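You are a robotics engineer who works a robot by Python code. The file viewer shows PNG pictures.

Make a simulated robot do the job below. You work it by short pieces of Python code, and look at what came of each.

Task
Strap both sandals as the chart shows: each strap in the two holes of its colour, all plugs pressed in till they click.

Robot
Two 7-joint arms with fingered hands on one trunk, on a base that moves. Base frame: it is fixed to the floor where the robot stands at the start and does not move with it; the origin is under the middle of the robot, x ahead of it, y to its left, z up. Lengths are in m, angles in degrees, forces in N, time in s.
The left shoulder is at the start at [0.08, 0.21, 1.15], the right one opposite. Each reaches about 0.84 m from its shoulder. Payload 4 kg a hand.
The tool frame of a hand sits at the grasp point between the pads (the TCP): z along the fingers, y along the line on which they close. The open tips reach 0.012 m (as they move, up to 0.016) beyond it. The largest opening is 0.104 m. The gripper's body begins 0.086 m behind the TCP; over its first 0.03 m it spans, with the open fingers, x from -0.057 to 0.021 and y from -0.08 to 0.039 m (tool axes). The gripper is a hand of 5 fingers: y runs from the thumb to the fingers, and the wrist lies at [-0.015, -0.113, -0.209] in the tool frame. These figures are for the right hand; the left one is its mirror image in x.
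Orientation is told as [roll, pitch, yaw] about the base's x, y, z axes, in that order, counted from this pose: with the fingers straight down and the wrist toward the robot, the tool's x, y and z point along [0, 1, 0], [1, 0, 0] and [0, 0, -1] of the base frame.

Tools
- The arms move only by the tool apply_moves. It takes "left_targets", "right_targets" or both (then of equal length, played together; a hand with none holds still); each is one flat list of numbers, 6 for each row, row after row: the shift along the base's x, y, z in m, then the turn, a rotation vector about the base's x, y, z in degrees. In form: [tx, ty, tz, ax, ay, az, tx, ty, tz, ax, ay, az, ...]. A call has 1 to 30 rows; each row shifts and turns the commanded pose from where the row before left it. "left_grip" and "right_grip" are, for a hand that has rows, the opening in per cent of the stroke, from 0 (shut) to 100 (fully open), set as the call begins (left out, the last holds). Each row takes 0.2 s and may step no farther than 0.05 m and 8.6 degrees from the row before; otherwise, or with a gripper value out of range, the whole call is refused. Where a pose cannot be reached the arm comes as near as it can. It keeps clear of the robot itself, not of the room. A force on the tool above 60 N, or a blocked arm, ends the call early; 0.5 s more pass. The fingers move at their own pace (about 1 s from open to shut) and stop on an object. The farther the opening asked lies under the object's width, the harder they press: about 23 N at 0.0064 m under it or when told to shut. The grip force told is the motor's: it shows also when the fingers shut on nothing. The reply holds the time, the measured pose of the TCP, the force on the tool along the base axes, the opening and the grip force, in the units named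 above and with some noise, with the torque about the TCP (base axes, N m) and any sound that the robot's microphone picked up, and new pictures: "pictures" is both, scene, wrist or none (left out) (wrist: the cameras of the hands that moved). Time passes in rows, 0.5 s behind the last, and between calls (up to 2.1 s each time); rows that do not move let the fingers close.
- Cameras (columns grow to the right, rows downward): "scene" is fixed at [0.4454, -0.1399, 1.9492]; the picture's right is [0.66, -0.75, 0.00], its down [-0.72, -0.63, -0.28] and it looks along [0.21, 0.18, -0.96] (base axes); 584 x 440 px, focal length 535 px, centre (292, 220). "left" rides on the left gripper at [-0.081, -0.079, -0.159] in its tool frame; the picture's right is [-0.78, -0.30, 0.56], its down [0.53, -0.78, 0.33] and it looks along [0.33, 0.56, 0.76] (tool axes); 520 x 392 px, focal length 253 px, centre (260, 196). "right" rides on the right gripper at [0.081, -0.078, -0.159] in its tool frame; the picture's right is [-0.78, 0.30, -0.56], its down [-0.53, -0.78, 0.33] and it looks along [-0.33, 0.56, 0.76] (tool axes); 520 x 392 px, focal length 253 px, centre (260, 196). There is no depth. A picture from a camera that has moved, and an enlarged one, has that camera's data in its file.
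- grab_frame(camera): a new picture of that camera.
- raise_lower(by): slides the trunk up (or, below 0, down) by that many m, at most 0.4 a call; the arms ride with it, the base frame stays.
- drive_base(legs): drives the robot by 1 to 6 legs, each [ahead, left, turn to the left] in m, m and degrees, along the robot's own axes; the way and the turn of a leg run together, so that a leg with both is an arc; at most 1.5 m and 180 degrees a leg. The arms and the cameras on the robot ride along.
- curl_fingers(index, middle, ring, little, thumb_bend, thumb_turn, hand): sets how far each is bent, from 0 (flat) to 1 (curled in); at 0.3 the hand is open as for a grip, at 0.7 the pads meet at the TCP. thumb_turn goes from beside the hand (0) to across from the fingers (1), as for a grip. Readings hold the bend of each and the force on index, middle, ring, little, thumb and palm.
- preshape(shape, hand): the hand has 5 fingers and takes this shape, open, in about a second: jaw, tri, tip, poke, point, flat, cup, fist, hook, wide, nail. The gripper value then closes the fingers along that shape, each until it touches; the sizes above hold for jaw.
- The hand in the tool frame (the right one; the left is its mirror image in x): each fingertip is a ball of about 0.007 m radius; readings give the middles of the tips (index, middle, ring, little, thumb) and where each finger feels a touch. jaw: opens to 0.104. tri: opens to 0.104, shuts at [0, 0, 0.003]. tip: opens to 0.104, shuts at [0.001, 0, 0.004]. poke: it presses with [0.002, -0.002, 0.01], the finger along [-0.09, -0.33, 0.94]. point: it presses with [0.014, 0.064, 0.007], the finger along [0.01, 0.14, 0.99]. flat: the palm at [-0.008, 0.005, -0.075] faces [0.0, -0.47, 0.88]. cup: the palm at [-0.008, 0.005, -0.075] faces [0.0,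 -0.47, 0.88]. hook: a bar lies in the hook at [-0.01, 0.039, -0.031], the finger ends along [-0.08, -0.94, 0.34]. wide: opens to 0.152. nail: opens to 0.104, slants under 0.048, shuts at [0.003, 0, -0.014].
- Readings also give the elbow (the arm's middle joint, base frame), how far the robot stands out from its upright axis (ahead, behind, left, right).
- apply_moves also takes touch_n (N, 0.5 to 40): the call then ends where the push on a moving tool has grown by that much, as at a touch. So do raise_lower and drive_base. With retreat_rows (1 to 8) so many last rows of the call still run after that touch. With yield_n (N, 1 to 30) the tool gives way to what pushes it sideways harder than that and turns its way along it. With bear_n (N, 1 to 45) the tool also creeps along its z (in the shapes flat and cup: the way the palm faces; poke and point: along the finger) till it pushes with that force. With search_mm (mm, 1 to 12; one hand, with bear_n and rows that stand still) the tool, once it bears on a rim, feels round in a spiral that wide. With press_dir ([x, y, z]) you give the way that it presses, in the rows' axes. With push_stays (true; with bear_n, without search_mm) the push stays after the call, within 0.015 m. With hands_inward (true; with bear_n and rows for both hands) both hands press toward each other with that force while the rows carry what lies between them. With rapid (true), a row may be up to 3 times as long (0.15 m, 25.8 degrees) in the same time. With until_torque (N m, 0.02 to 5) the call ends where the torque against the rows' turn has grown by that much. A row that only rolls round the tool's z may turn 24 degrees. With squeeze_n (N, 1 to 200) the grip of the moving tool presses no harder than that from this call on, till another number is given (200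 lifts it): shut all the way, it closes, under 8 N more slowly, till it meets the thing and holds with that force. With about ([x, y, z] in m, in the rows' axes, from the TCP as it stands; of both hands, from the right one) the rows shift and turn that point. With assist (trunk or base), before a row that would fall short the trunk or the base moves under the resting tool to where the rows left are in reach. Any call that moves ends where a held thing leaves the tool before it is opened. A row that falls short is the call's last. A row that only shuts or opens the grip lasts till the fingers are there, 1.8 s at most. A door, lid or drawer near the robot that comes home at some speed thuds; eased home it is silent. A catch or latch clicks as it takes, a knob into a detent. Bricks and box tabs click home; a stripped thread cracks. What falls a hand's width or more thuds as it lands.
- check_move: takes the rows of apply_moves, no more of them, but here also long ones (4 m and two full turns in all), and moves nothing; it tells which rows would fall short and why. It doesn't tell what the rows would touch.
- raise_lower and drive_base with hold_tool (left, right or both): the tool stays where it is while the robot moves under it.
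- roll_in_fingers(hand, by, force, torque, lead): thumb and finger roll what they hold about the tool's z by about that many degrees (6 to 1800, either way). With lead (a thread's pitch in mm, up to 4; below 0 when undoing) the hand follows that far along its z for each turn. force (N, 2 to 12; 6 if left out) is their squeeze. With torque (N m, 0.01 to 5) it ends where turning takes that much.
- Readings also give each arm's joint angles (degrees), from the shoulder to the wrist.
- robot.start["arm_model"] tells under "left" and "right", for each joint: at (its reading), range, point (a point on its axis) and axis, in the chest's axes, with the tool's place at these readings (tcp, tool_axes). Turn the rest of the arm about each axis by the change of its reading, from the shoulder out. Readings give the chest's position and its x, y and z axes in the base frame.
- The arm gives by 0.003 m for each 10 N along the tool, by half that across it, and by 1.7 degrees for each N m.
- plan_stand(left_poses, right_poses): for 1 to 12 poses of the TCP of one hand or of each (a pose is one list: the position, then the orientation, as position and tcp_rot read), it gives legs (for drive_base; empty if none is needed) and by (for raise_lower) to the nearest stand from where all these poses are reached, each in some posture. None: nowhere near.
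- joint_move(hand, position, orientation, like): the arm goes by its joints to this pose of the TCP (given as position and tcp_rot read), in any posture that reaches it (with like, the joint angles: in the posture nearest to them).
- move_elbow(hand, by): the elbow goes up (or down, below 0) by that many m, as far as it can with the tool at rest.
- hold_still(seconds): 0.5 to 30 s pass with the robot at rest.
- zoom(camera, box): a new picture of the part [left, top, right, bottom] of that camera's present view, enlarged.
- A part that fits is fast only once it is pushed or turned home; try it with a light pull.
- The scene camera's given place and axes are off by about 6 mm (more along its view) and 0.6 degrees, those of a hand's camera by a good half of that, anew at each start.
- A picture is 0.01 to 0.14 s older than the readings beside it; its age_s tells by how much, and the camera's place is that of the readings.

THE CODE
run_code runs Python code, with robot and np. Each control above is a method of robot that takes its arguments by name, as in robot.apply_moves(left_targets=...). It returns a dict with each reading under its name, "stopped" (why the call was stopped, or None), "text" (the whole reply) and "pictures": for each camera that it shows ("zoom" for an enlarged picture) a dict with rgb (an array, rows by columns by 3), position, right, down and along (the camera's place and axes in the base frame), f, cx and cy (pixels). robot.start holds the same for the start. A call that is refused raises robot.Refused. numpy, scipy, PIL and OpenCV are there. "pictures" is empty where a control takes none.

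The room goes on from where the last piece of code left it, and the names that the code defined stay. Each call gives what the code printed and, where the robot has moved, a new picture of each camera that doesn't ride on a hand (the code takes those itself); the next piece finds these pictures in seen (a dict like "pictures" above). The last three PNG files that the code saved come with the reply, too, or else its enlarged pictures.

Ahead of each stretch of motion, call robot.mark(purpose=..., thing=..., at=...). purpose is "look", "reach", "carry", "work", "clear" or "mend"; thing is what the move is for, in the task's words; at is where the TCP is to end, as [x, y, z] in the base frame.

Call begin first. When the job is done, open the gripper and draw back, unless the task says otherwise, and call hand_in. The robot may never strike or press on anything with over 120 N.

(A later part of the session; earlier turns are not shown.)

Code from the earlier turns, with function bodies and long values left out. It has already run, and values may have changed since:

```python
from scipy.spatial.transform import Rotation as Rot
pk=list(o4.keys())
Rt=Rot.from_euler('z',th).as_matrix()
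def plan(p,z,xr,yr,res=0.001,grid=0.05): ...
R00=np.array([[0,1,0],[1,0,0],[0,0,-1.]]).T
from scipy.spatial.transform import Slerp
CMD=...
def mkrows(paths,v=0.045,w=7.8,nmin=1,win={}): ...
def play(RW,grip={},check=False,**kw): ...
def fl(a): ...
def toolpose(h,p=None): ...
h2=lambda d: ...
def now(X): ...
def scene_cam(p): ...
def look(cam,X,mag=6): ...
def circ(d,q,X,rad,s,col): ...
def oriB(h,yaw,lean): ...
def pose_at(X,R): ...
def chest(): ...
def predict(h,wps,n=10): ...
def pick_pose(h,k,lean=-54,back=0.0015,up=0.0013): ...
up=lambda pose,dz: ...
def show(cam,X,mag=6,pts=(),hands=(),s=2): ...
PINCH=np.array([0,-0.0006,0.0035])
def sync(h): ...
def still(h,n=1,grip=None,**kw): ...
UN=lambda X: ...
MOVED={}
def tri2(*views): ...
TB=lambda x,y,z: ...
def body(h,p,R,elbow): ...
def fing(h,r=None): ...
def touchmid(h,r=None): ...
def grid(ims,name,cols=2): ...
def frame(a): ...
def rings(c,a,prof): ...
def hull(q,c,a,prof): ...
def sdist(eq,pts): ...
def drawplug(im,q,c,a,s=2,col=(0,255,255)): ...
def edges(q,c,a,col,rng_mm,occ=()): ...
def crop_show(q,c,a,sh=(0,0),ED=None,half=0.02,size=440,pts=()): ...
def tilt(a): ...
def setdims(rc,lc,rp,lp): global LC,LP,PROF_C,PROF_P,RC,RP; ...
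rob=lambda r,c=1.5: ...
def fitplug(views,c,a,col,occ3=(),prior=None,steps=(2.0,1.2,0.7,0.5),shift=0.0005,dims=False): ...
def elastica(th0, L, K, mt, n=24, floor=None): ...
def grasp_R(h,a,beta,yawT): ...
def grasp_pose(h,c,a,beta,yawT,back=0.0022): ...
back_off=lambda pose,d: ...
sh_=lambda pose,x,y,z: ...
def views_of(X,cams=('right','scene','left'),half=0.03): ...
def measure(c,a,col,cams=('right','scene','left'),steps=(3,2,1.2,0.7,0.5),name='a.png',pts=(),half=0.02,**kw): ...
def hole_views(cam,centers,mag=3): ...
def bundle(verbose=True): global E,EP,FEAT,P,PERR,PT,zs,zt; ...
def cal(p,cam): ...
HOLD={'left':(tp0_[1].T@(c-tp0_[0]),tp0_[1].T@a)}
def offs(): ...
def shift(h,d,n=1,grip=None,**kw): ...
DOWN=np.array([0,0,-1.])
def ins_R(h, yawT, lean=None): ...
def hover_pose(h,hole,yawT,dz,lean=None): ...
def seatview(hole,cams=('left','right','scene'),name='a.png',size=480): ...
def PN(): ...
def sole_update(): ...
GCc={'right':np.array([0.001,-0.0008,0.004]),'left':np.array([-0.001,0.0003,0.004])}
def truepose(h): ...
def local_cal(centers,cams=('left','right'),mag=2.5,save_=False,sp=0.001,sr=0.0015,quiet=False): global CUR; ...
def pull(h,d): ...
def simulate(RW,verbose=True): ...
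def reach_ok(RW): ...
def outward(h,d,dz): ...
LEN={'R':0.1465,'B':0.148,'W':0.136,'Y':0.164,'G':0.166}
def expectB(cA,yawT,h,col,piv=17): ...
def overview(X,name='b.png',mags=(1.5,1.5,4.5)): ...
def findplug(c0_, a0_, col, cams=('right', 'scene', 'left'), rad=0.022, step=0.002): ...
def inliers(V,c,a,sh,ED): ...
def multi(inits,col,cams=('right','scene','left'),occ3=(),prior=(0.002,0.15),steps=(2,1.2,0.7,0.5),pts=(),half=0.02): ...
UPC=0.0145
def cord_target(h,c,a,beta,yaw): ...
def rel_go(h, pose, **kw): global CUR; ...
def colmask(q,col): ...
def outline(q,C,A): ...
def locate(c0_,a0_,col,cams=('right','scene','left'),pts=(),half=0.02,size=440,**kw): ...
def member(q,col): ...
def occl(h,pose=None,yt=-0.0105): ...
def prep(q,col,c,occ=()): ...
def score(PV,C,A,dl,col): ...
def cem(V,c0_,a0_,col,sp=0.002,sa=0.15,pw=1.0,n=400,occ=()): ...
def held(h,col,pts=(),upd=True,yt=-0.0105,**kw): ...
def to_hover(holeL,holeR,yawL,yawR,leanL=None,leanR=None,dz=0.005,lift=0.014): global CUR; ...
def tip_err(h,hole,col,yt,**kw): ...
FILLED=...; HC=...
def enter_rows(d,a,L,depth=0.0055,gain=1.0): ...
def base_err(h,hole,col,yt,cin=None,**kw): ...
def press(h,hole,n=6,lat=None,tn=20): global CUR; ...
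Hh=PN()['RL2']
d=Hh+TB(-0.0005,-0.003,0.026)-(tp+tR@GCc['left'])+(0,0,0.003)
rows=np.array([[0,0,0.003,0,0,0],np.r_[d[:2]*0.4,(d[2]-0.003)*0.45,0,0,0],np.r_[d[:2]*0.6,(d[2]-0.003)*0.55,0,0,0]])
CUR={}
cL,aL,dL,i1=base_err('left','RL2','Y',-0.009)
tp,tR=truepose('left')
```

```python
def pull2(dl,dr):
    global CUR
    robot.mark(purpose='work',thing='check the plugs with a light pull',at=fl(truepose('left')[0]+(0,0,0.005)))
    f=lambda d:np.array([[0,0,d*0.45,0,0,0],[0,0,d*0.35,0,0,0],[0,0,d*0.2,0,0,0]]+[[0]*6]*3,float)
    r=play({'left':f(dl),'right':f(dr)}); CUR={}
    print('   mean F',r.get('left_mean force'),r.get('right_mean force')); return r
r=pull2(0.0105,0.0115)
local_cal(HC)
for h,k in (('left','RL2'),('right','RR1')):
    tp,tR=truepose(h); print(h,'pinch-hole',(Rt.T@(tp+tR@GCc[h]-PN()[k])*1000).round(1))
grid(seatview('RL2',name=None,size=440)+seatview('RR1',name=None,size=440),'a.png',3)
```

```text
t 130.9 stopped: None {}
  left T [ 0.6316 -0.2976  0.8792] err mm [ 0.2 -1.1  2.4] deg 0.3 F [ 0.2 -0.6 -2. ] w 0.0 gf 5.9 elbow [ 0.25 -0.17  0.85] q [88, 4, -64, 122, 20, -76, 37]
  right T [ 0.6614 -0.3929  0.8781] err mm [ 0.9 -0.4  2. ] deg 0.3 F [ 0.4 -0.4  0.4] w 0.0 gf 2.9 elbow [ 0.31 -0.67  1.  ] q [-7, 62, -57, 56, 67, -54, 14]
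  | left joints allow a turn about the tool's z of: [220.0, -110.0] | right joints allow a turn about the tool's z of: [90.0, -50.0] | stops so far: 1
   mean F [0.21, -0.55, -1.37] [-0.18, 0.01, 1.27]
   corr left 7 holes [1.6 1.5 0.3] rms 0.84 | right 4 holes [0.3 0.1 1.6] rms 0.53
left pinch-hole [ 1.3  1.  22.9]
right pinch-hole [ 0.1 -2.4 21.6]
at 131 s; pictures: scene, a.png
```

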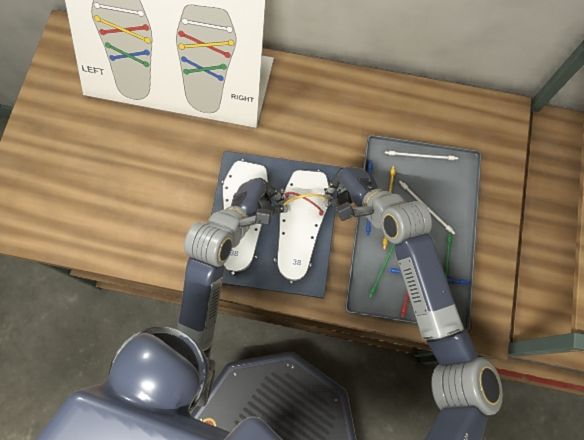

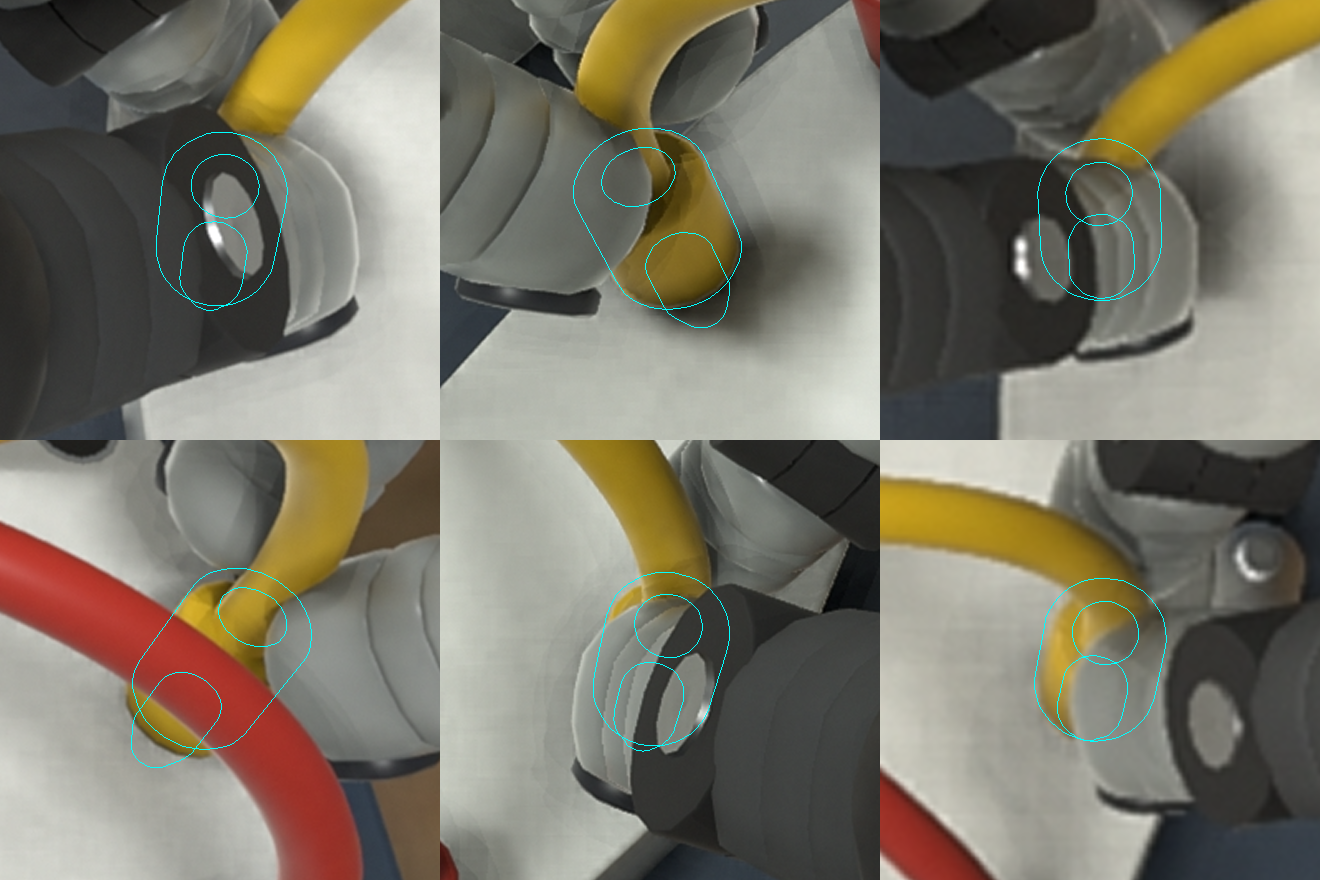

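```python
r=pull2(-0.002,0.003)
local_cal(HC)
grid(seatview('RL2',name=None,size=440)+seatview('RR1',name=None,size=440),'a.png',3)
```

```text
t 133.3 stopped: None {}
  left T [ 0.6296 -0.2962  0.8772] err mm [-1.9  0.3  2.4] deg 0.3 F [1.6 1.1 1.5] w 0.0 gf 5.8 elbow [ 0.24 -0.17  0.85] q [88, 2, -64, 122, 20, -76, 35]
  right T [ 0.6605 -0.3917  0.8802] err mm [-0.   0.9  1.1] deg 0.3 F [ 0.6  0.6 -2.4] w 0.0 gf 3.5 elbow [ 0.31 -0.67  1.  ] q [-7, 62, -57, 56, 67, -54, 14]
  | left joints allow a turn about the tool's z of: [220.0, -110.0] | right joints allow a turn about the tool's z of: [90.0, -50.0] | stops so far: 1
   mean F [0.47, 0.94, 0.6] [-0.71, 0.33, -1.75]
   corr left 7 holes [1.4 0.3 1.1] rms 0.95 | right 6 holes [0.8 0.  0.5] rms 0.64
at 133 s; pictures: scene, a.png
```

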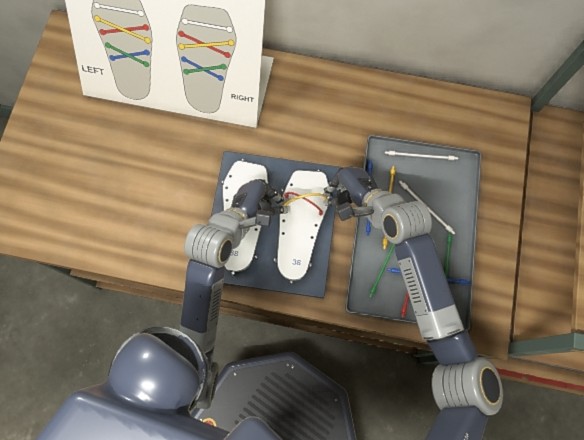

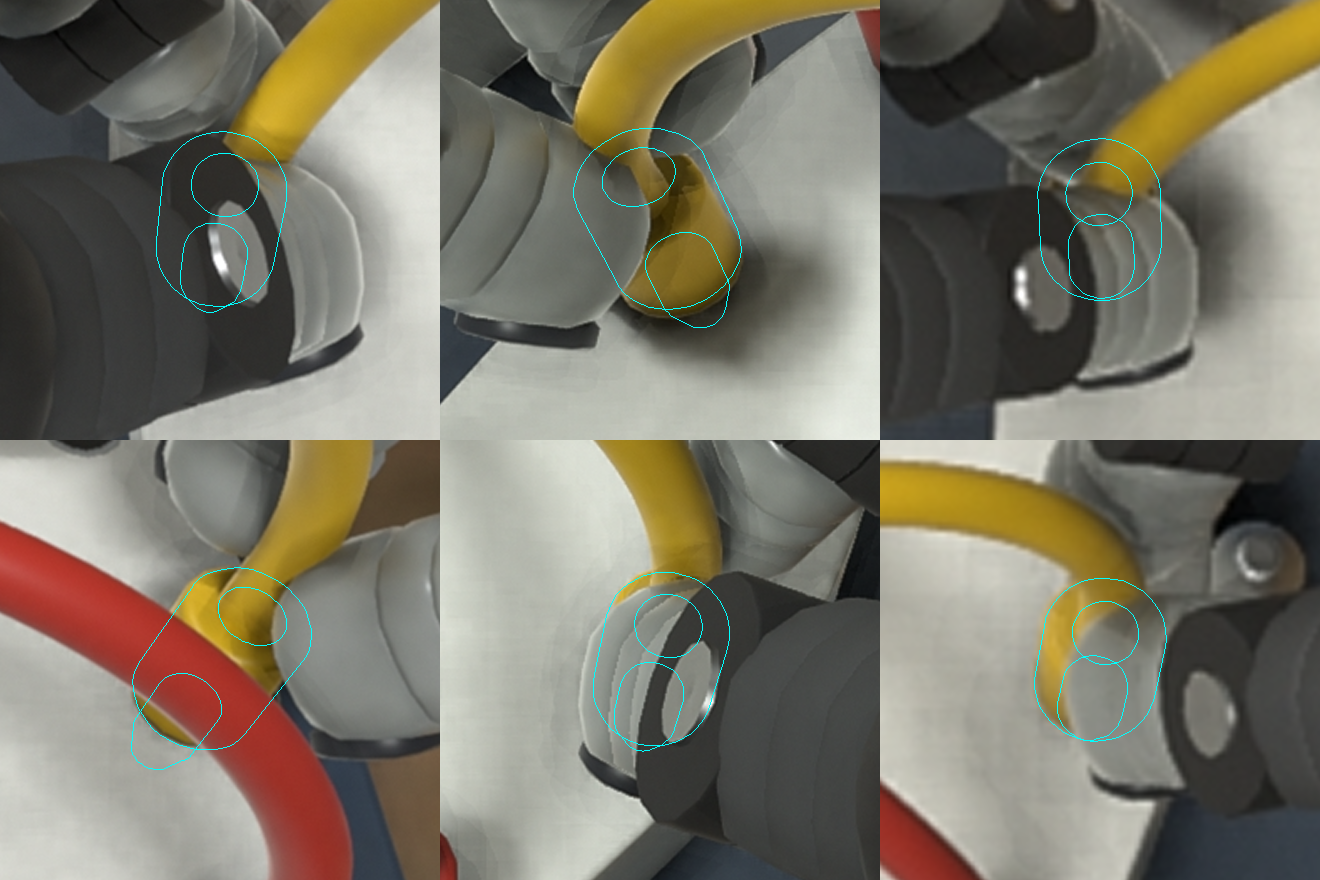

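```python
N=PN()
q1,i1=show('scene',N['B2b'],6,[N[k] for k in pk],s=1.2)
q2,i2=show('scene',N['B2a'],6,[N[k] for k in pk],s=1.2)
grid([i2,i1],'a.png',2)
q=look('scene',TB(0.63,-0.59,0.83),2.0); plan(q,0.8295,(0.41,0.86),(-0.76,-0.44),0.0005).save('b.png')
```

```text
at 133 s; pictures: a.png, b.png
```

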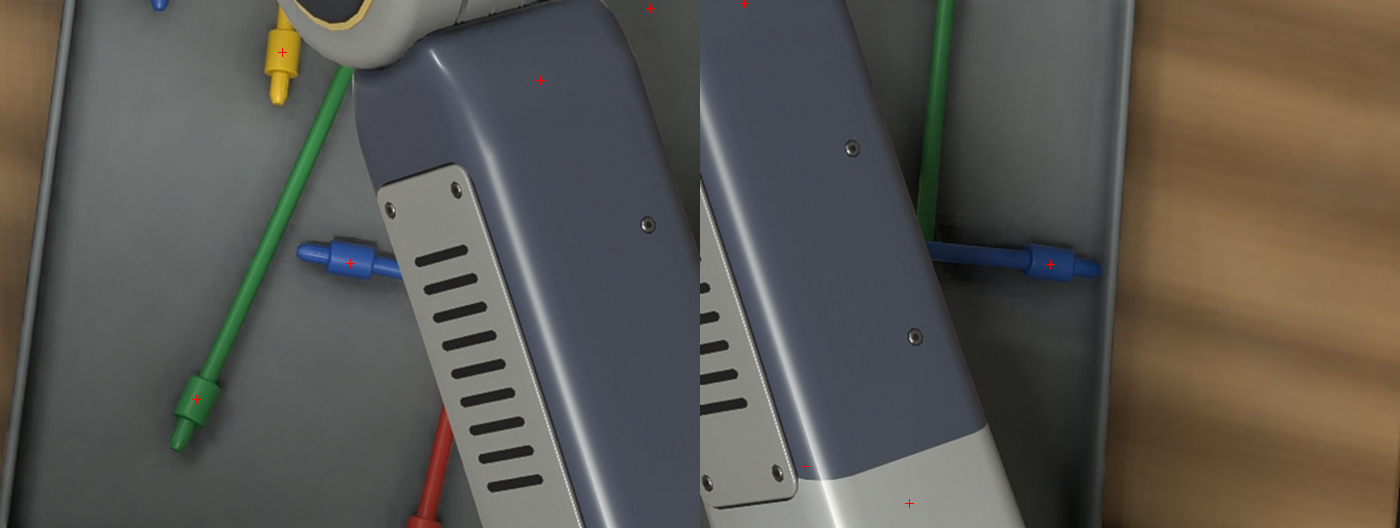

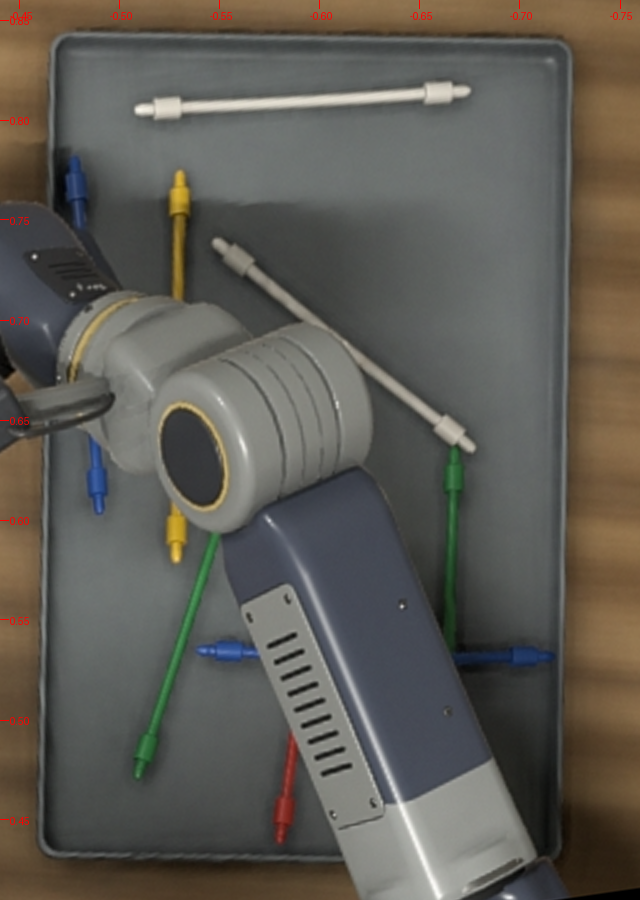

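```python
for h in CMD: CMD[h]=list(truepose(h))
pp,aP=pick_pose('right','B2b',-50)
hov=up(pp,0.02)
def slerpR(Ra,Rb,t): return Slerp([0,1],Rot.from_matrix([Ra,Rb]))(t).as_matrix()
r1=outward('right',0.015,0.045); l1=outward('left',0.015,0.045)
mid=((r1[0]+hov[0])/2*[1,1,0]+(0,0,0.95),slerpR(r1[1],hov[1],0.45))
near=(hov[0]+TB(0.005,0.01,0.035),slerpR(r1[1],hov[1],0.93))
lw=(TB(0.615,-0.19,0.965),oriB('left',-15,45))
RW=mkrows({'right':[r1,mid,near,hov],'left':[l1,lw]},win={'left':(0,0.55)})
print(len(RW['right']),simulate(RW),reach_ok(RW))
for h in RW: print(h,RW[h][:6].round(3))
```

```text
  sim left 13 rows q [93, 38, -46, 103, 82, -93, 13] err 0.0000 margin 14 elbow [ 0.32 -0.02  0.91] gaps: table 0.049 post 0.503 shelf 0.500
  sim right 13 rows q [22, 69, -103, 94, 9, -90, 39] err 0.0000 margin 25 elbow [ 0.25 -0.78  1.05] gaps: table 0.110 post 0.038 shelf 0.053
  arm-arm gap min 0.069 at row 0, end 0.321
13 0.069019369591949 True
right [[ 4.000e-03 -3.000e-03  1.500e-02  0.000e+00  0.000e+00  0.000e+00]
 [ 8.000e-03 -1.100e-02  2.900e-02 -7.780e-01 -6.450e-01 -1.860e-01]
 [ 6.000e-03 -3.400e-02  7.000e-03 -5.651e+00 -4.683e+00 -1.353e+00]
 [ 6.000e-03 -3.500e-02  6.000e-03 -5.940e+00 -4.923e+00 -1.423e+00]
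 [ 6.000e-03 -3.500e-02  6.000e-03 -5.940e+00 -4.923e+00 -1.423e+00]
 [ 6.000e-03 -3.500e-02  6.000e-03 -5.940e+00 -4.923e+00 -1.423e+00]]
left [[-4.000e-03  3.000e-03  1.400e-02  0.000e+00  0.000e+00  0.000e+00]
 [-8.000e-03  8.000e-03  2.800e-02 -1.330e-01 -1.340e-01 -8.040e-01]
 [-1.400e-02  1.600e-02  1.400e-02 -1.028e+00 -1.034e+00 -6.207e+00]
 [-1.400e-02  1.600e-02  1.000e-02 -1.168e+00 -1.174e+00 -7.048e+00]
 [-1.400e-02  1.600e-02  1.000e-02 -1.168e+00 -1.174e+00 -7.048e+00]
 [-1.200e-02  1.400e-02  9.000e-03 -9.840e-01 -9.900e-01 -5.941e+00]]
at 133 s; pictures: scene
```

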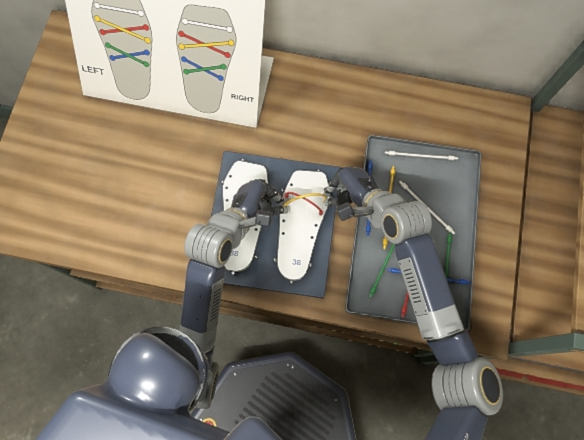

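```python
def cat(*A):
    return {h:np.vstack([a[h] for a in A]) for h in A[0]}
robot.mark(purpose='clear',thing='yellow strap on the right sandal',at=fl(r1[0]))
rel={'left':np.zeros((1,6)),'right':np.array([[0,0,-0.0015,0,0,0]])}
r=play(rel,{'left':16,'right':11})
RW=mkrows({'right':[r1,mid,near,hov],'left':[l1,lw]},win={'left':(0,0.55)})
robot.mark(purpose='reach',thing='blue strap',at=fl(hov[0]))
r=play(RW); CUR={}
print(offs()); fing('right')
N=PN()
q1,i1=show('right',N['B2b'],4,[N['B2b']],hands=['right'],s=1.2)
q2,i2=show('scene',N['B2b'],6,[N[k] for k in pk],hands=['right'],s=1.2)
grid([i1,i2],'a.png',2)
overview((PN()['RL2']+PN()['RR1'])/2,mags=(2,1,5))
```

```text
t 134.9 stopped: None {}
  left T [ 0.6311 -0.2973  0.8774] err mm [ 0.6 -0.7  1.6] deg 0.1 F [-0.   0.9  0.4] w 0.0172 gf 0.2 elbow [ 0.25 -0.17  0.85] q [88, 3, -63, 122, 20, -76, 36]
  right T [ 0.6613 -0.3928  0.8788] err mm [ 0.7 -1.6  0.9] deg 0.1 F [ 0.5  0.2 -0.1] w 0.0129 gf 0.0 elbow [ 0.31 -0.66  1.  ] q [-7, 62, -57, 56, 67, -54, 14]
  | left joints allow a turn about the tool's z of: [220.0, -110.0] | right joints allow a turn about the tool's z of: [90.0, -50.0] | stops so far: 1
t 138.1 stopped: None {}
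  right T [ 0.531  -0.6988  0.8545] err mm [-1.2 -1.5  0.3] deg 0.3 F [-0.7 -0.3 -0.9] w 0.0129 gf 0.2 elbow [ 0.24 -0.79  1.05] q [22, 69, -103, 94, 9, -90, 39]
  left T [ 0.6153 -0.1899  0.9665] err mm [0.3 0.1 1.5] deg 0.2 F [ 0.  -0.1  0. ] w 0.0172 gf 0.1 elbow [ 0.32 -0.03  0.9 ] q [91, 37, -41, 103, 80, -96, 13]
  | left joints allow a turn about the tool's z of: [120.0, -170.0] | right joints allow a turn about the tool's z of: [130.0, -160.0] | stops so far: 1
{'left': [1.0, 1.4, 0.8], 'right': [-0.2, -2.1, -0.8]}
   idx [ 0.8 12.5  3.8] thumb [ -0.1 -13.9   2.7] forces [0.0, 0.1, 0.0, 0.1, 0.1, 0.1] []
at 138 s; pictures: scene, a.png, b.png
```

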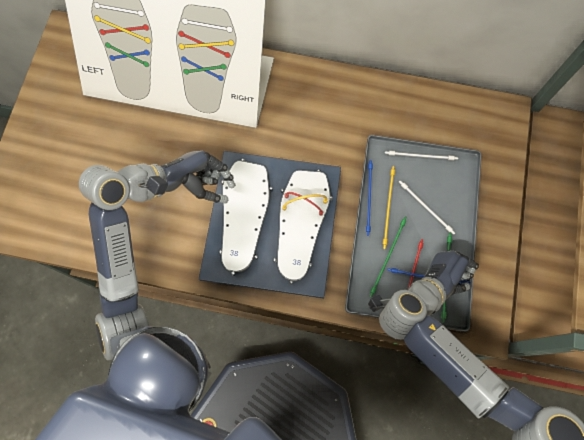

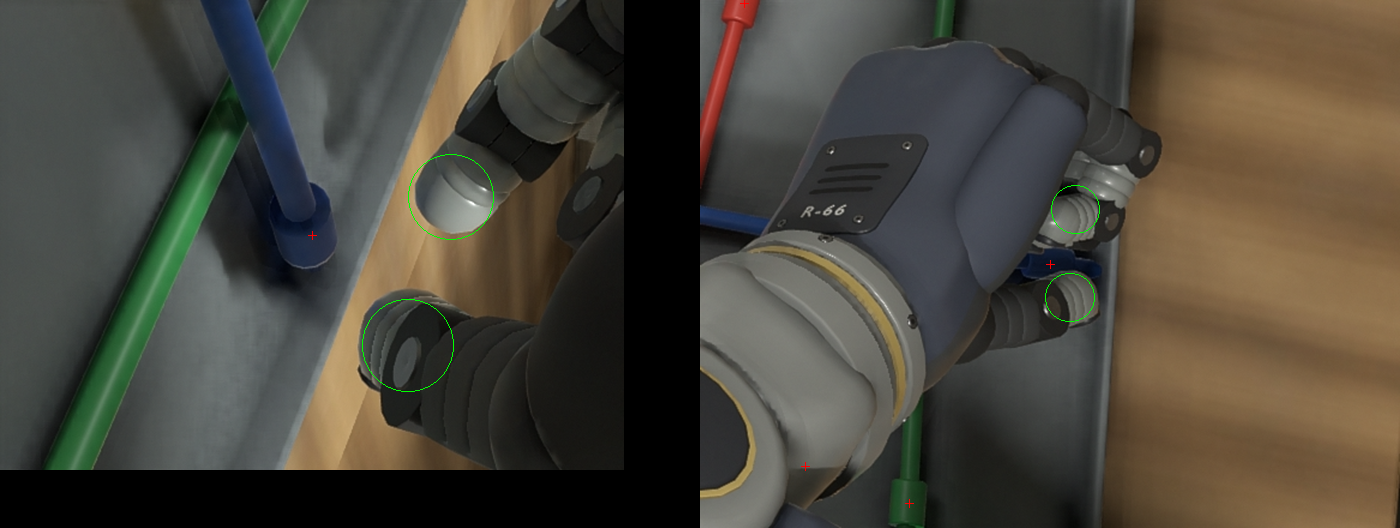

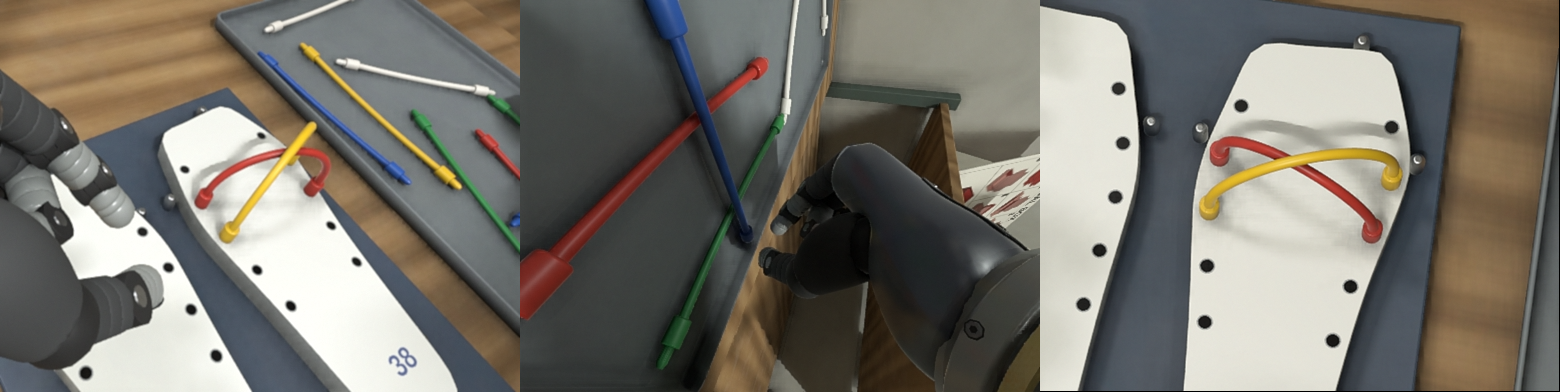

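```python
def do_pick(h,key,lean,back=0.0015,side=0.0):
    global CUR
    pp,aP=pick_pose(h,key,lean,back); pp=(pp[0]+side*pp[1][:,1],pp[1])
    CMD[h]=list(toolpose(h)); d=pp[0]-CMD[h][0]; rv=np.degrees(Rot.from_matrix(pp[1]@CMD[h][1].T).as_rotvec())
    robot.mark(purpose='reach',thing=NAME[key[0]]+' strap',at=fl(pp[0]))
    dz=d[2]+0.0045
    rows=np.array([np.r_[d[:2]*0.6,dz*0.35,rv*0.6],np.r_[d[:2]*0.4,dz*0.35,rv*0.4],[0,0,dz*0.3,0,0,0]]+[[0,0,-0.0015,0,0,0]]*3)
    r=play({h:rows},touch_n=2); CUR={}
    tp,tR=toolpose(h); print('   pinch - plug',(Rt.T@(tp+tR@PINCH-PN()[key])*1000).round(1)); return aP
NAME={'W':'white','R':'red','Y':'yellow','B':'blue','G':'green'}
c,a,ims=locate(N['B2b'],TB(0,-1,0),'B',cams=('right','scene'),pts=[N['B2b']]); grid(ims,'b.png',2)
print((Rt.T@(c-N['B2b'])*1000).round(1))
MOVED['B2b']=UN(np.r_[N['B2b'][:2],0.8297])
aP=do_pick('right','B2b',-50)
q1,i1=show('right',N['B2b'],5,[N['B2b']],hands=['right'],s=1.2)
q2,i2=show('scene',N['B2b'],6,[N[k] for k in pk],hands=['right'],s=1.2)
grid([i1,i2],'a.png',2)
```

```text
plug [ 0.5327 -0.7016  0.8279] axisT [-0.004 -0.987 -0.162] tilt from down 80.7 score -52
[ 1.2 -0.1 -2.8]
t 139.7 stopped: None {}
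  right T [ 0.5321 -0.6966  0.8341] err mm [-0.1  0.7  0.9] deg 0.4 F [-0.2  0.5  0.4] w 0.0129 gf 0.0 elbow [ 0.24 -0.78  1.04] q [21, 67, -105, 92, 7, -89, 42]
  | right joints allow a turn about the tool's z of: [130.0, -160.0] | stops so far: 1
   pinch - plug [-0.8  3.5  2.8]
at 140 s; pictures: scene, b.png, a.png
```

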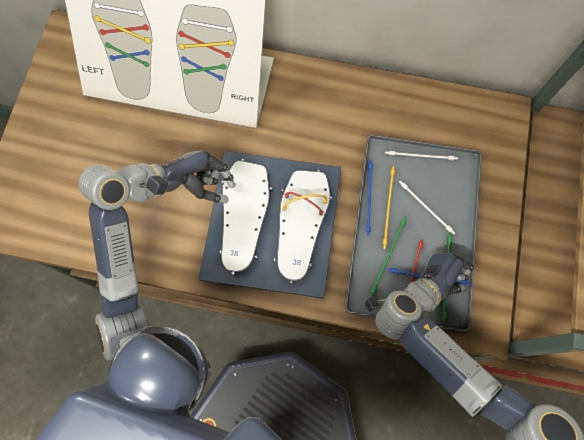

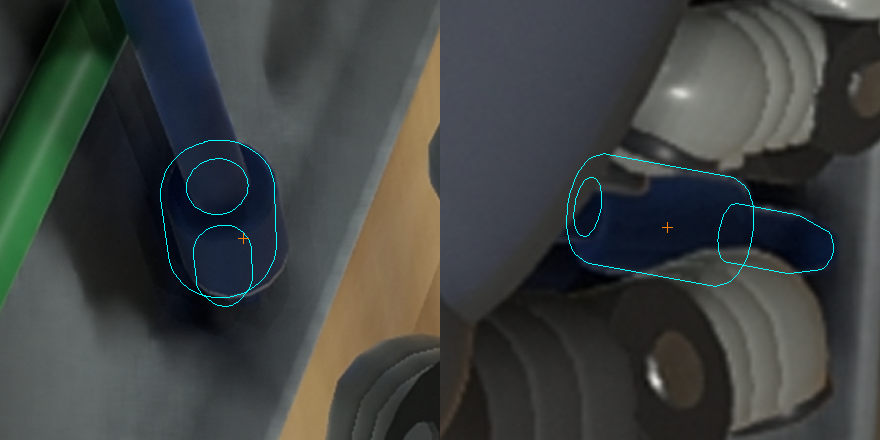

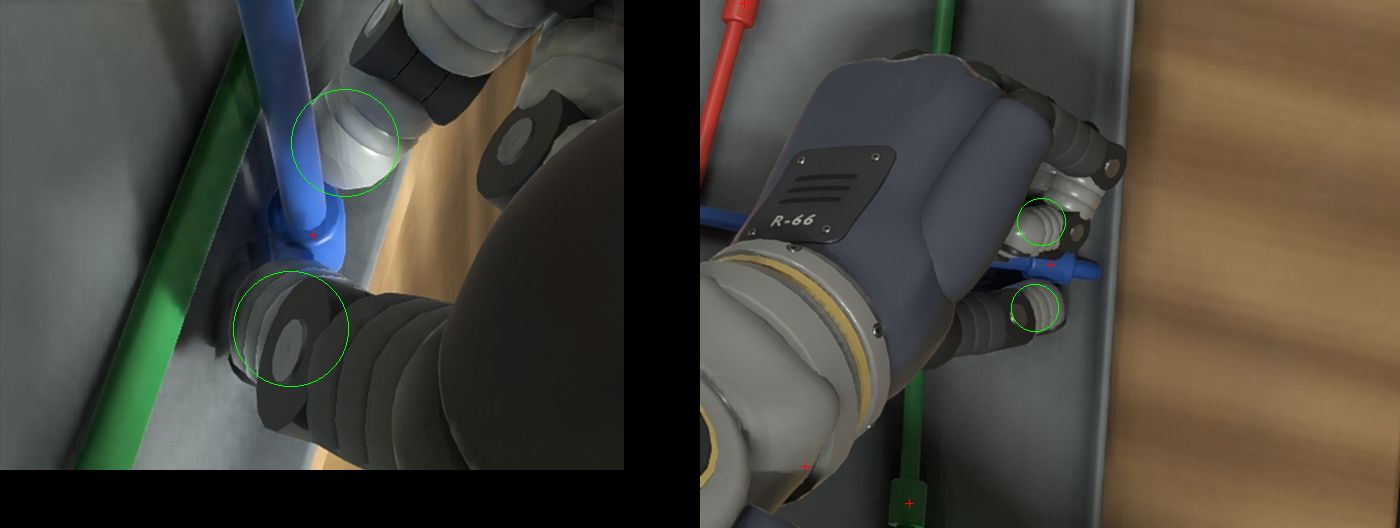

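```python
r=play({'right':np.array([np.r_[TB(0.0005,-0.0015,-0.001),0,0,0],np.r_[TB(0,0,-0.0012),0,0,0]])},touch_n=2)
tp,tR=toolpose('right'); print('   pinch - plug',(Rt.T@(tp+tR@PINCH-PN()['B2b'])*1000).round(1))
r=still('right',3,grip=0,squeeze_n=5); fing('right')
q1,i1=show('right',N['B2b'],5,[N['B2b']],hands=['right'],s=1.2)
q2,i2=show('scene',N['B2b'],6,[N[k] for k in pk],hands=['right'],s=1.2)
grid([i1,i2],'a.png',2)
```

```text
t 141.8 stopped: stopped in row 2 (right hand): the force on the tool changed by as much as was asked; the commanded pose now lies on the row's line, as far along as the tool got {}
  right T [ 0.5321 -0.6971  0.835 ] err mm [-0.6  1.7  4. ] deg 0.3 F [-0.5 -0.2  0. ] w 0.013 gf 0.0 elbow [ 0.24 -0.78  1.04] q [21, 67, -105, 92, 7, -89, 41]
  | right joints allow a turn about the tool's z of: [130.0, -160.0] | stops so far: 1 | stopped in row 2 (right hand): the force on the tool changed by as much as was asked; the commanded pose now lies on the row's line, as far along as the tool got
   pinch - plug [0.1 1.7 2.2]
t 143.3 stopped: None {}
  right T [ 0.5323 -0.6976  0.8352] err mm [-0.4  1.2  4.2] deg 0.4 F [-0.3  0.7  2.7] w 0.004 gf 4.6 elbow [ 0.24 -0.78  1.04] q [21, 67, -105, 92, 7, -89, 41]
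  | right joints allow a turn about the tool's z of: [130.0, -160.0] | stops so far: 1
   idx [0.  9.7 4.5] thumb [ -0.7 -10.1   2.8] forces [5.8, 0.0, 0.0, 0.0, 3.9, 0.1] [('right_touch', [[0.0024, 0.0068, 0.0078], None, None, None, [0.0014, -0.0054, 0.004]])]
at 143 s; pictures: scene, a.png
```

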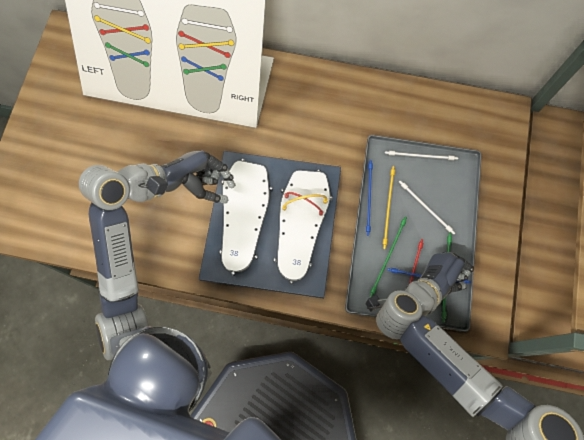

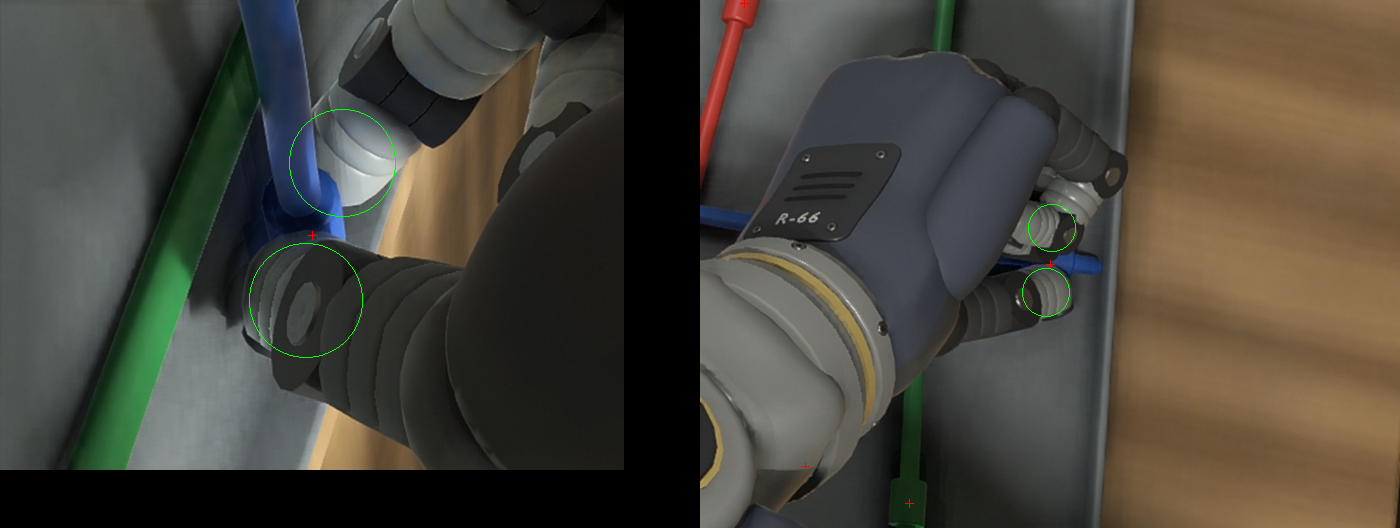

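```python
def do_lift(h,key,aP,dz=0.03):
    global CUR
    tp,tR=toolpose(h); c0_=PN()[key]; HOLD[h]=(tR.T@(c0_-tp),tR.T@aP)
    robot.mark(purpose='carry',thing=NAME[key[0]]+' strap',at=fl(tp+(0,0,dz)))
    rows=np.array([[0,0,0.004,0,0,0],[0,0,0.007,0,0,0],np.r_[-aP[:2]*0.001,(dz-0.011)*0.5,0,0,0],np.r_[-aP[:2]*0.002,(dz-0.011)*0.5,0,0,0]])
    r=play({h:rows}); CUR={}; fing(h); sync(h); return r
r=do_lift('right','B2b',aP)
tp,tR=toolpose('right'); X=tp+tR@PINCH
q1,i1=show('right',X,4,[],hands=['right'],s=1.2)
q2,i2=show('scene',X,5,[],hands=['right'],s=1.2)
grid([i1,i2],'a.png',2)
```

```text
t 144.5 stopped: None {}
  right T [ 0.5309 -0.6933  0.8641] err mm [-1.8  2.5  3.1] deg 0.3 F [-0.3  0.2 -0.7] w 0.0026 gf 3.2 elbow [ 0.25 -0.78  1.05] q [21, 69, -102, 95, 9, -92, 39]
  | right joints allow a turn about the tool's z of: [130.0, -160.0] | stops so far: 1
   idx [0.  9.7 4.5] thumb [ -0.7 -10.1   2.8] forces [3.4, 0.0, 0.0, 0.1, 3.2, 0.0] [('right_touch', [[0.0016, 0.0049, 0.0044], None, None, None, [0.0023, -0.0048, 0.0051]])]
at 145 s; pictures: scene, a.png
```

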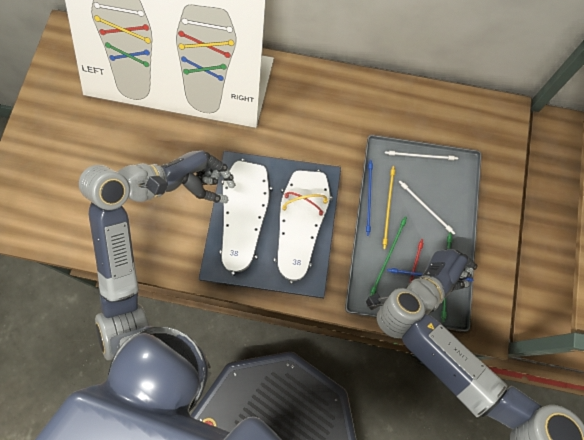

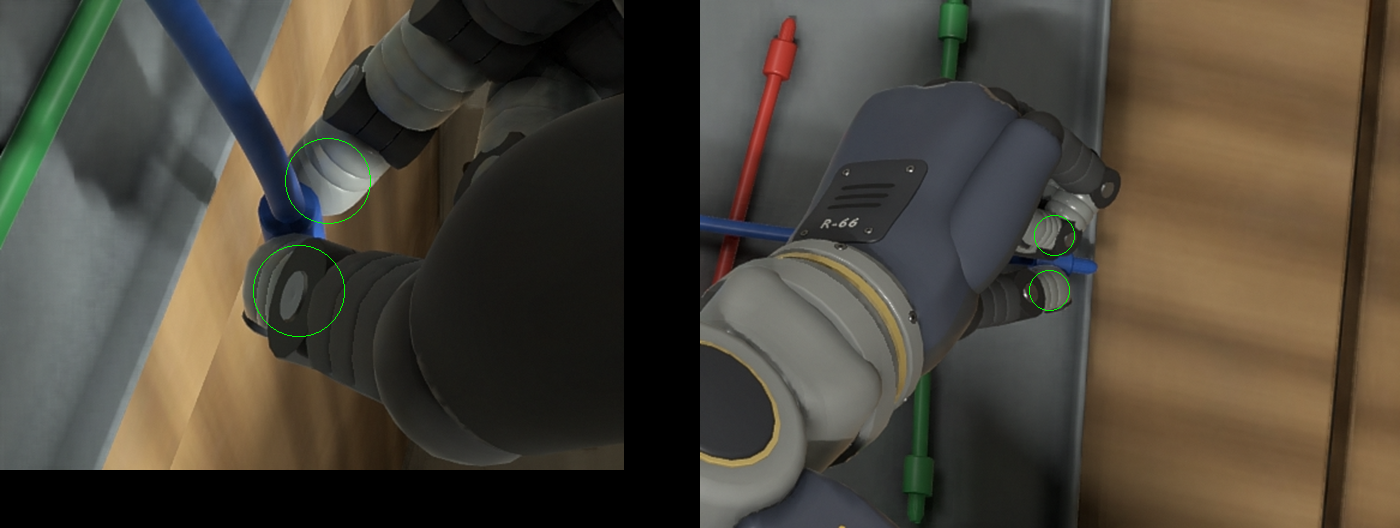

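```python
OTH={'left':'right','right':'left'}
def tail(h,pose,col,piv=8):
    p,R=pose; c=p+R@HOLD[h][0]; a=R@HOLD[h][1]; d=-a
    hd=R[:,0]*(1 if h=='right' else -1); hd=hd-R[:,2]*0; y=R[:,1].copy(); y[2]=0; y/=np.linalg.norm(y); dirn=np.cross([0,0,1.],y)*(1 if h=='right' else -1)
    t0=np.arctan2(d@dirn,d[2])+np.radians(piv); x,z,t,zm=elastica(t0,LEN[col]-0.014,3.9e-4,0.1)
    e=c+x*dirn+(0,0,z); return e+0.016*(np.sin(np.radians(t))*dirn+np.cos(np.radians(t))*DOWN)
def along_rows(h,RW):
    p,R=CMD[h]; out=[]
    for row in RW[h]: p=p+row[:3]; R=Rot.from_rotvec(np.radians(row[3:])).as_matrix()@R; out.append((p,R))
    return out
def yawlean(h,R):
    M=Rt.T@R@R00.T; e=Rot.from_matrix(M).as_euler('ZXY',degrees=True); return e[0],e[1]*(1 if h=='right' else -1),e[2]
def carry_plan(h,col,hole,yaw,lean,yawO,betaO=26,wps=None,hz=0.105,wait=0.042,winO=(0.45,1),v=0.04,w=7.5,pre=None):
    cA=PN()[hole]+(0,0,hz); R=oriB(h,yaw,lean); tgt=(cA-R@HOLD[h][0],R)
    cB,aB,dirn=expectB(cA,yaw,h,col); o=OTH[h]; gp=cord_target(o,cB,aB,betaO,yawO); wp=(gp[0]+dirn*wait+(0,0,0.008),gp[1])
    RW=mkrows({h:wps+[tgt],o:(pre or [])+[wp]},v=v,w=w,win={o:winO})
    for i,ps in enumerate(along_rows(h,RW)):
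        if i%2==0 or i==len(RW[h])-1: print('   ',i,'tcp',(Rt.T@ps[0]).round(3),'yaw/lean',np.round(yawlean(h,ps[1])[:2]),'free tip',(Rt.T@tail(h,ps,col)).round(3))
    print('   other',(Rt.T@wp[0]).round(3),np.round(yawlean(o,wp[1])),'B',(Rt.T@cB).round(3))
    g=simulate(RW); ok=reach_ok(RW); print('   gap',g,ok)
    return RW,tgt,(cB,aB,dirn)
p0,R0_=CMD['right']; print(yawlean('right',R0_))
wps=[(TB(0.533,-0.668,0.925),oriB('right',-2,-36)),(TB(0.54,-0.58,1.0),oriB('right',-7,-3)),(TB(0.565,-0.43,0.985),oriB('right',-13,30))]
RW,tgt,EB=carry_plan('right','B','RR4',-15,42,-15,wps=wps)
```

```text
(np.float64(-1.2245241142915166), np.float64(-49.97249877715532), np.float64(-0.17119852011066228))
    0 tcp [ 0.531 -0.689  0.876] yaw/lean [ -1. -47.] free tip [ 0.532 -0.618  0.739]
    2 tcp [ 0.533 -0.662  0.929] yaw/lean [ -2. -34.] free tip [ 0.536 -0.581  0.801]
    4 tcp [ 0.537 -0.622  0.964] yaw/lean [ -5. -19.] free tip [ 0.543 -0.531  0.848]
    6 tcp [ 0.54  -0.581  0.996] yaw/lean [-7. -4.] free tip [ 0.551 -0.482  0.894]
    8 tcp [ 0.551 -0.516  0.994] yaw/lean [-9. 11.] free tip [ 0.567 -0.412  0.906]
    10 tcp [ 0.562 -0.448  0.987] yaw/lean [-12.  26.] free tip [ 0.585 -0.34   0.915]
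    12 tcp [ 0.573 -0.386  0.966] yaw/lean [-15.  39.] free tip [ 0.601 -0.277  0.91 ]
    13 tcp [ 0.575 -0.374  0.961] yaw/lean [-15.  42.] free tip [ 0.604 -0.264  0.908]
   other [ 0.611 -0.237  0.935] [-15.  -1.   0.] B [ 0.602 -0.272  0.91 ]
  sim left 14 rows q [76, 46, -64, 124, 37, -100, 27] err 0.0000 margin 15 elbow [ 0.38 -0.01  0.94] gaps: table 0.039 post 0.474 shelf 0.487
  sim right 14 rows q [2, 49, -58, 98, 31, -68, 74] err 0.0000 margin 19 elbow [ 0.26 -0.68  0.95] gaps: table 0.123 post 0.052 shelf 0.066
  arm-arm gap min 0.056 at row 13, end 0.056
   gap 0.05597372806688242 True
at 145 s; pictures: scene
```

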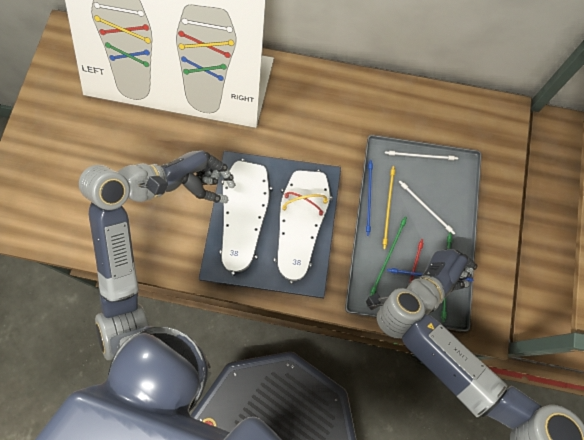

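```python
robot.mark(purpose='carry',thing='blue strap',at=fl(tgt[0]))
r=play(RW,{'right':0,'left':16},squeeze_n=5.5); CUR={}; fing('right')
FILLED=set(FILLED)
HC=[PN()['RL3'],PN()['RR3'],PN()['LR3']]
local_cal(HC)
cA,aA,i1=held('right','B',yt=-0.0105)
cB0=findplug(EB[0],EB[1],'B'); print((Rt.T@cB0).round(4))
cB,aB,i2=locate(cB0,EB[1],'B')
grid(i1+i2,'a.png',3); overview((cA+cB)/2)
```

```text
t 147.8 stopped: None {}
  right T [ 0.5762 -0.373   0.962 ] err mm [0.7 0.5 0.9] deg 0.2 F [ 0.3 -1.6  0.2] w 0.0028 gf 3.0 elbow [ 0.26 -0.68  0.95] q [2, 50, -58, 98, 31, -68, 74]
  left T [ 0.6111 -0.2372  0.9373] err mm [ 0.4 -0.2  2.2] deg 0.3 F [ 0.4 -0.4  1. ] w 0.0172 gf 0.0 elbow [ 0.38 -0.01  0.94] q [77, 46, -63, 125, 37, -100, 27]
  | left joints allow a turn about the tool's z of: [210.0, -30.0] | right joints allow a turn about the tool's z of: [130.0, -200.0] | stops so far: 1
   idx [0.  9.7 4.5] thumb [ -0.7 -10.1   2.8] forces [3.7, 0.0, 0.1, 0.0, 3.4, 0.0] [('right_touch', [[0.0022, 0.0049, 0.0047], None, None, None, [0.0015, -0.0038, 0.0059]])]
   corr left 8 holes [-0.8  1.3 -0.5] rms 0.45 | right 8 holes [-0.7  0.9  1.3] rms 0.46
 plug [ 0.5807 -0.3662  0.9576] axisT [ 0.198 -0.051 -0.979] tilt from down 11.8 score -10
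   in tool [1.4 1.8 7.6] [-0.652  0.205  0.73 ] beta 42
[ 0.5833 -0.26    0.9322]
 plug [ 0.582  -0.2603  0.9356] axisT [ 0.066  0.566 -0.822] tilt from down 34.8 score -15
at 149 s; pictures: scene, a.png, b.png
```

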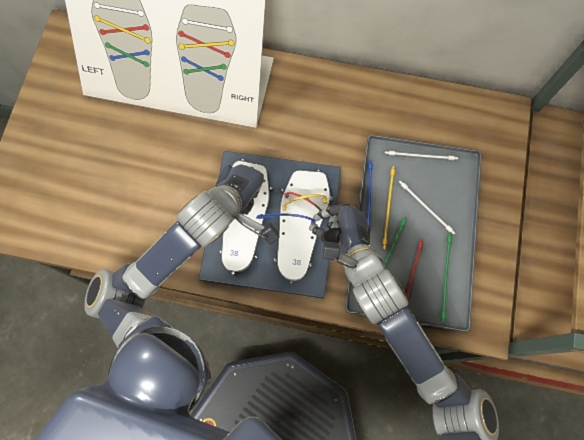

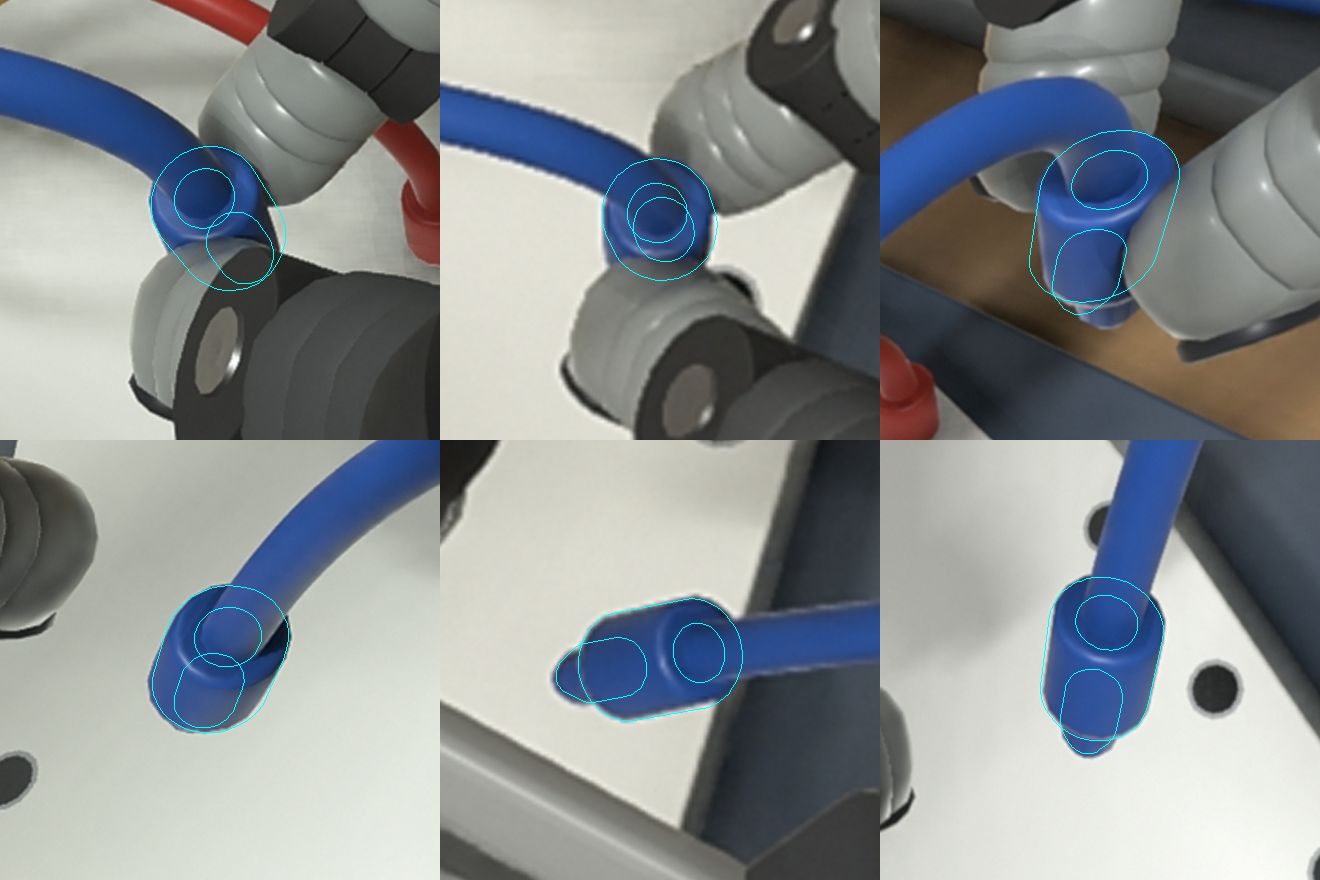

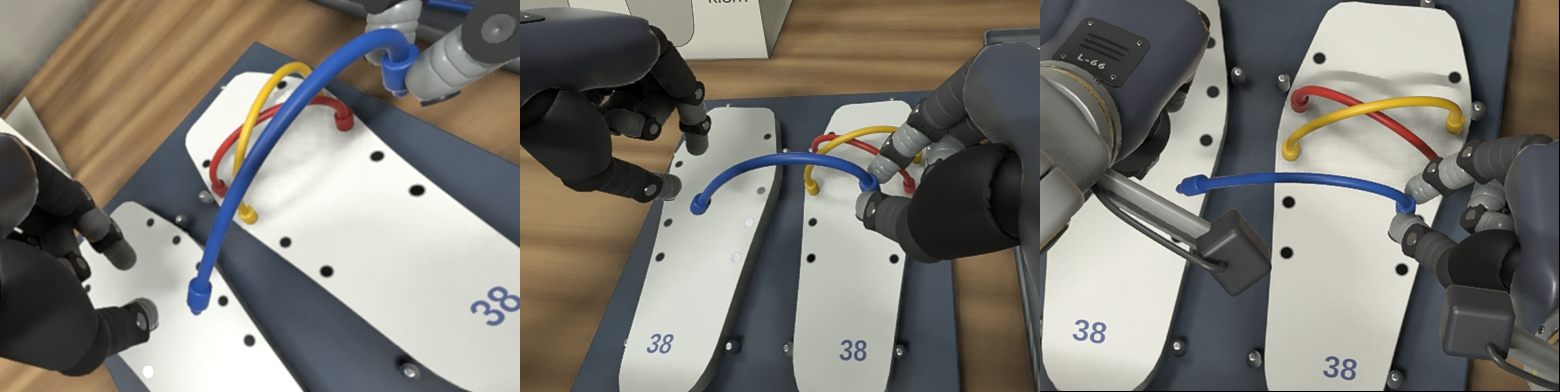

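```python
V=views_of(cA); ims=[]
for q in V:
    F=member(q,'B'); q2=dict(q); q2['rgb']=np.dstack([F*255]*3); ims.append(crop_show(q2,cA,None))
best=None
tp,tR=truepose('right')
for a0 in (DOWN,TB(-0.2,0,-1),TB(0,-0.2,-1),TB(-0.15,-0.15,-1)):
    c,a,s=cem(V,cA,a0/np.linalg.norm(a0),'B',occ=occl('right',(tp,tR),-0.0105),pw=0.5); print((Rt.T@c).round(4),tilt(a),s)
    if best is None or s>best[2]: best=(c,a,s)
grid(ims+[crop_show(q,best[0],best[1]) for q in V],'a.png',3)
```

```text
[ 0.5807 -0.3662  0.9576] axisT [ 0.202 -0.047 -0.978] tilt from down 12.0 -5.894221383381533
[ 0.5807 -0.3662  0.9576] axisT [ 0.197 -0.046 -0.979] tilt from down 11.7 -8.513389633684096
[ 0.5807 -0.3662  0.9576] axisT [ 0.203 -0.054 -0.978] tilt from down 12.1 -6.714835151584794
[ 0.5807 -0.3662  0.9576] axisT [ 0.205 -0.051 -0.977] tilt from down 12.2 -8.468692923184026
at 149 s; pictures: a.png
```

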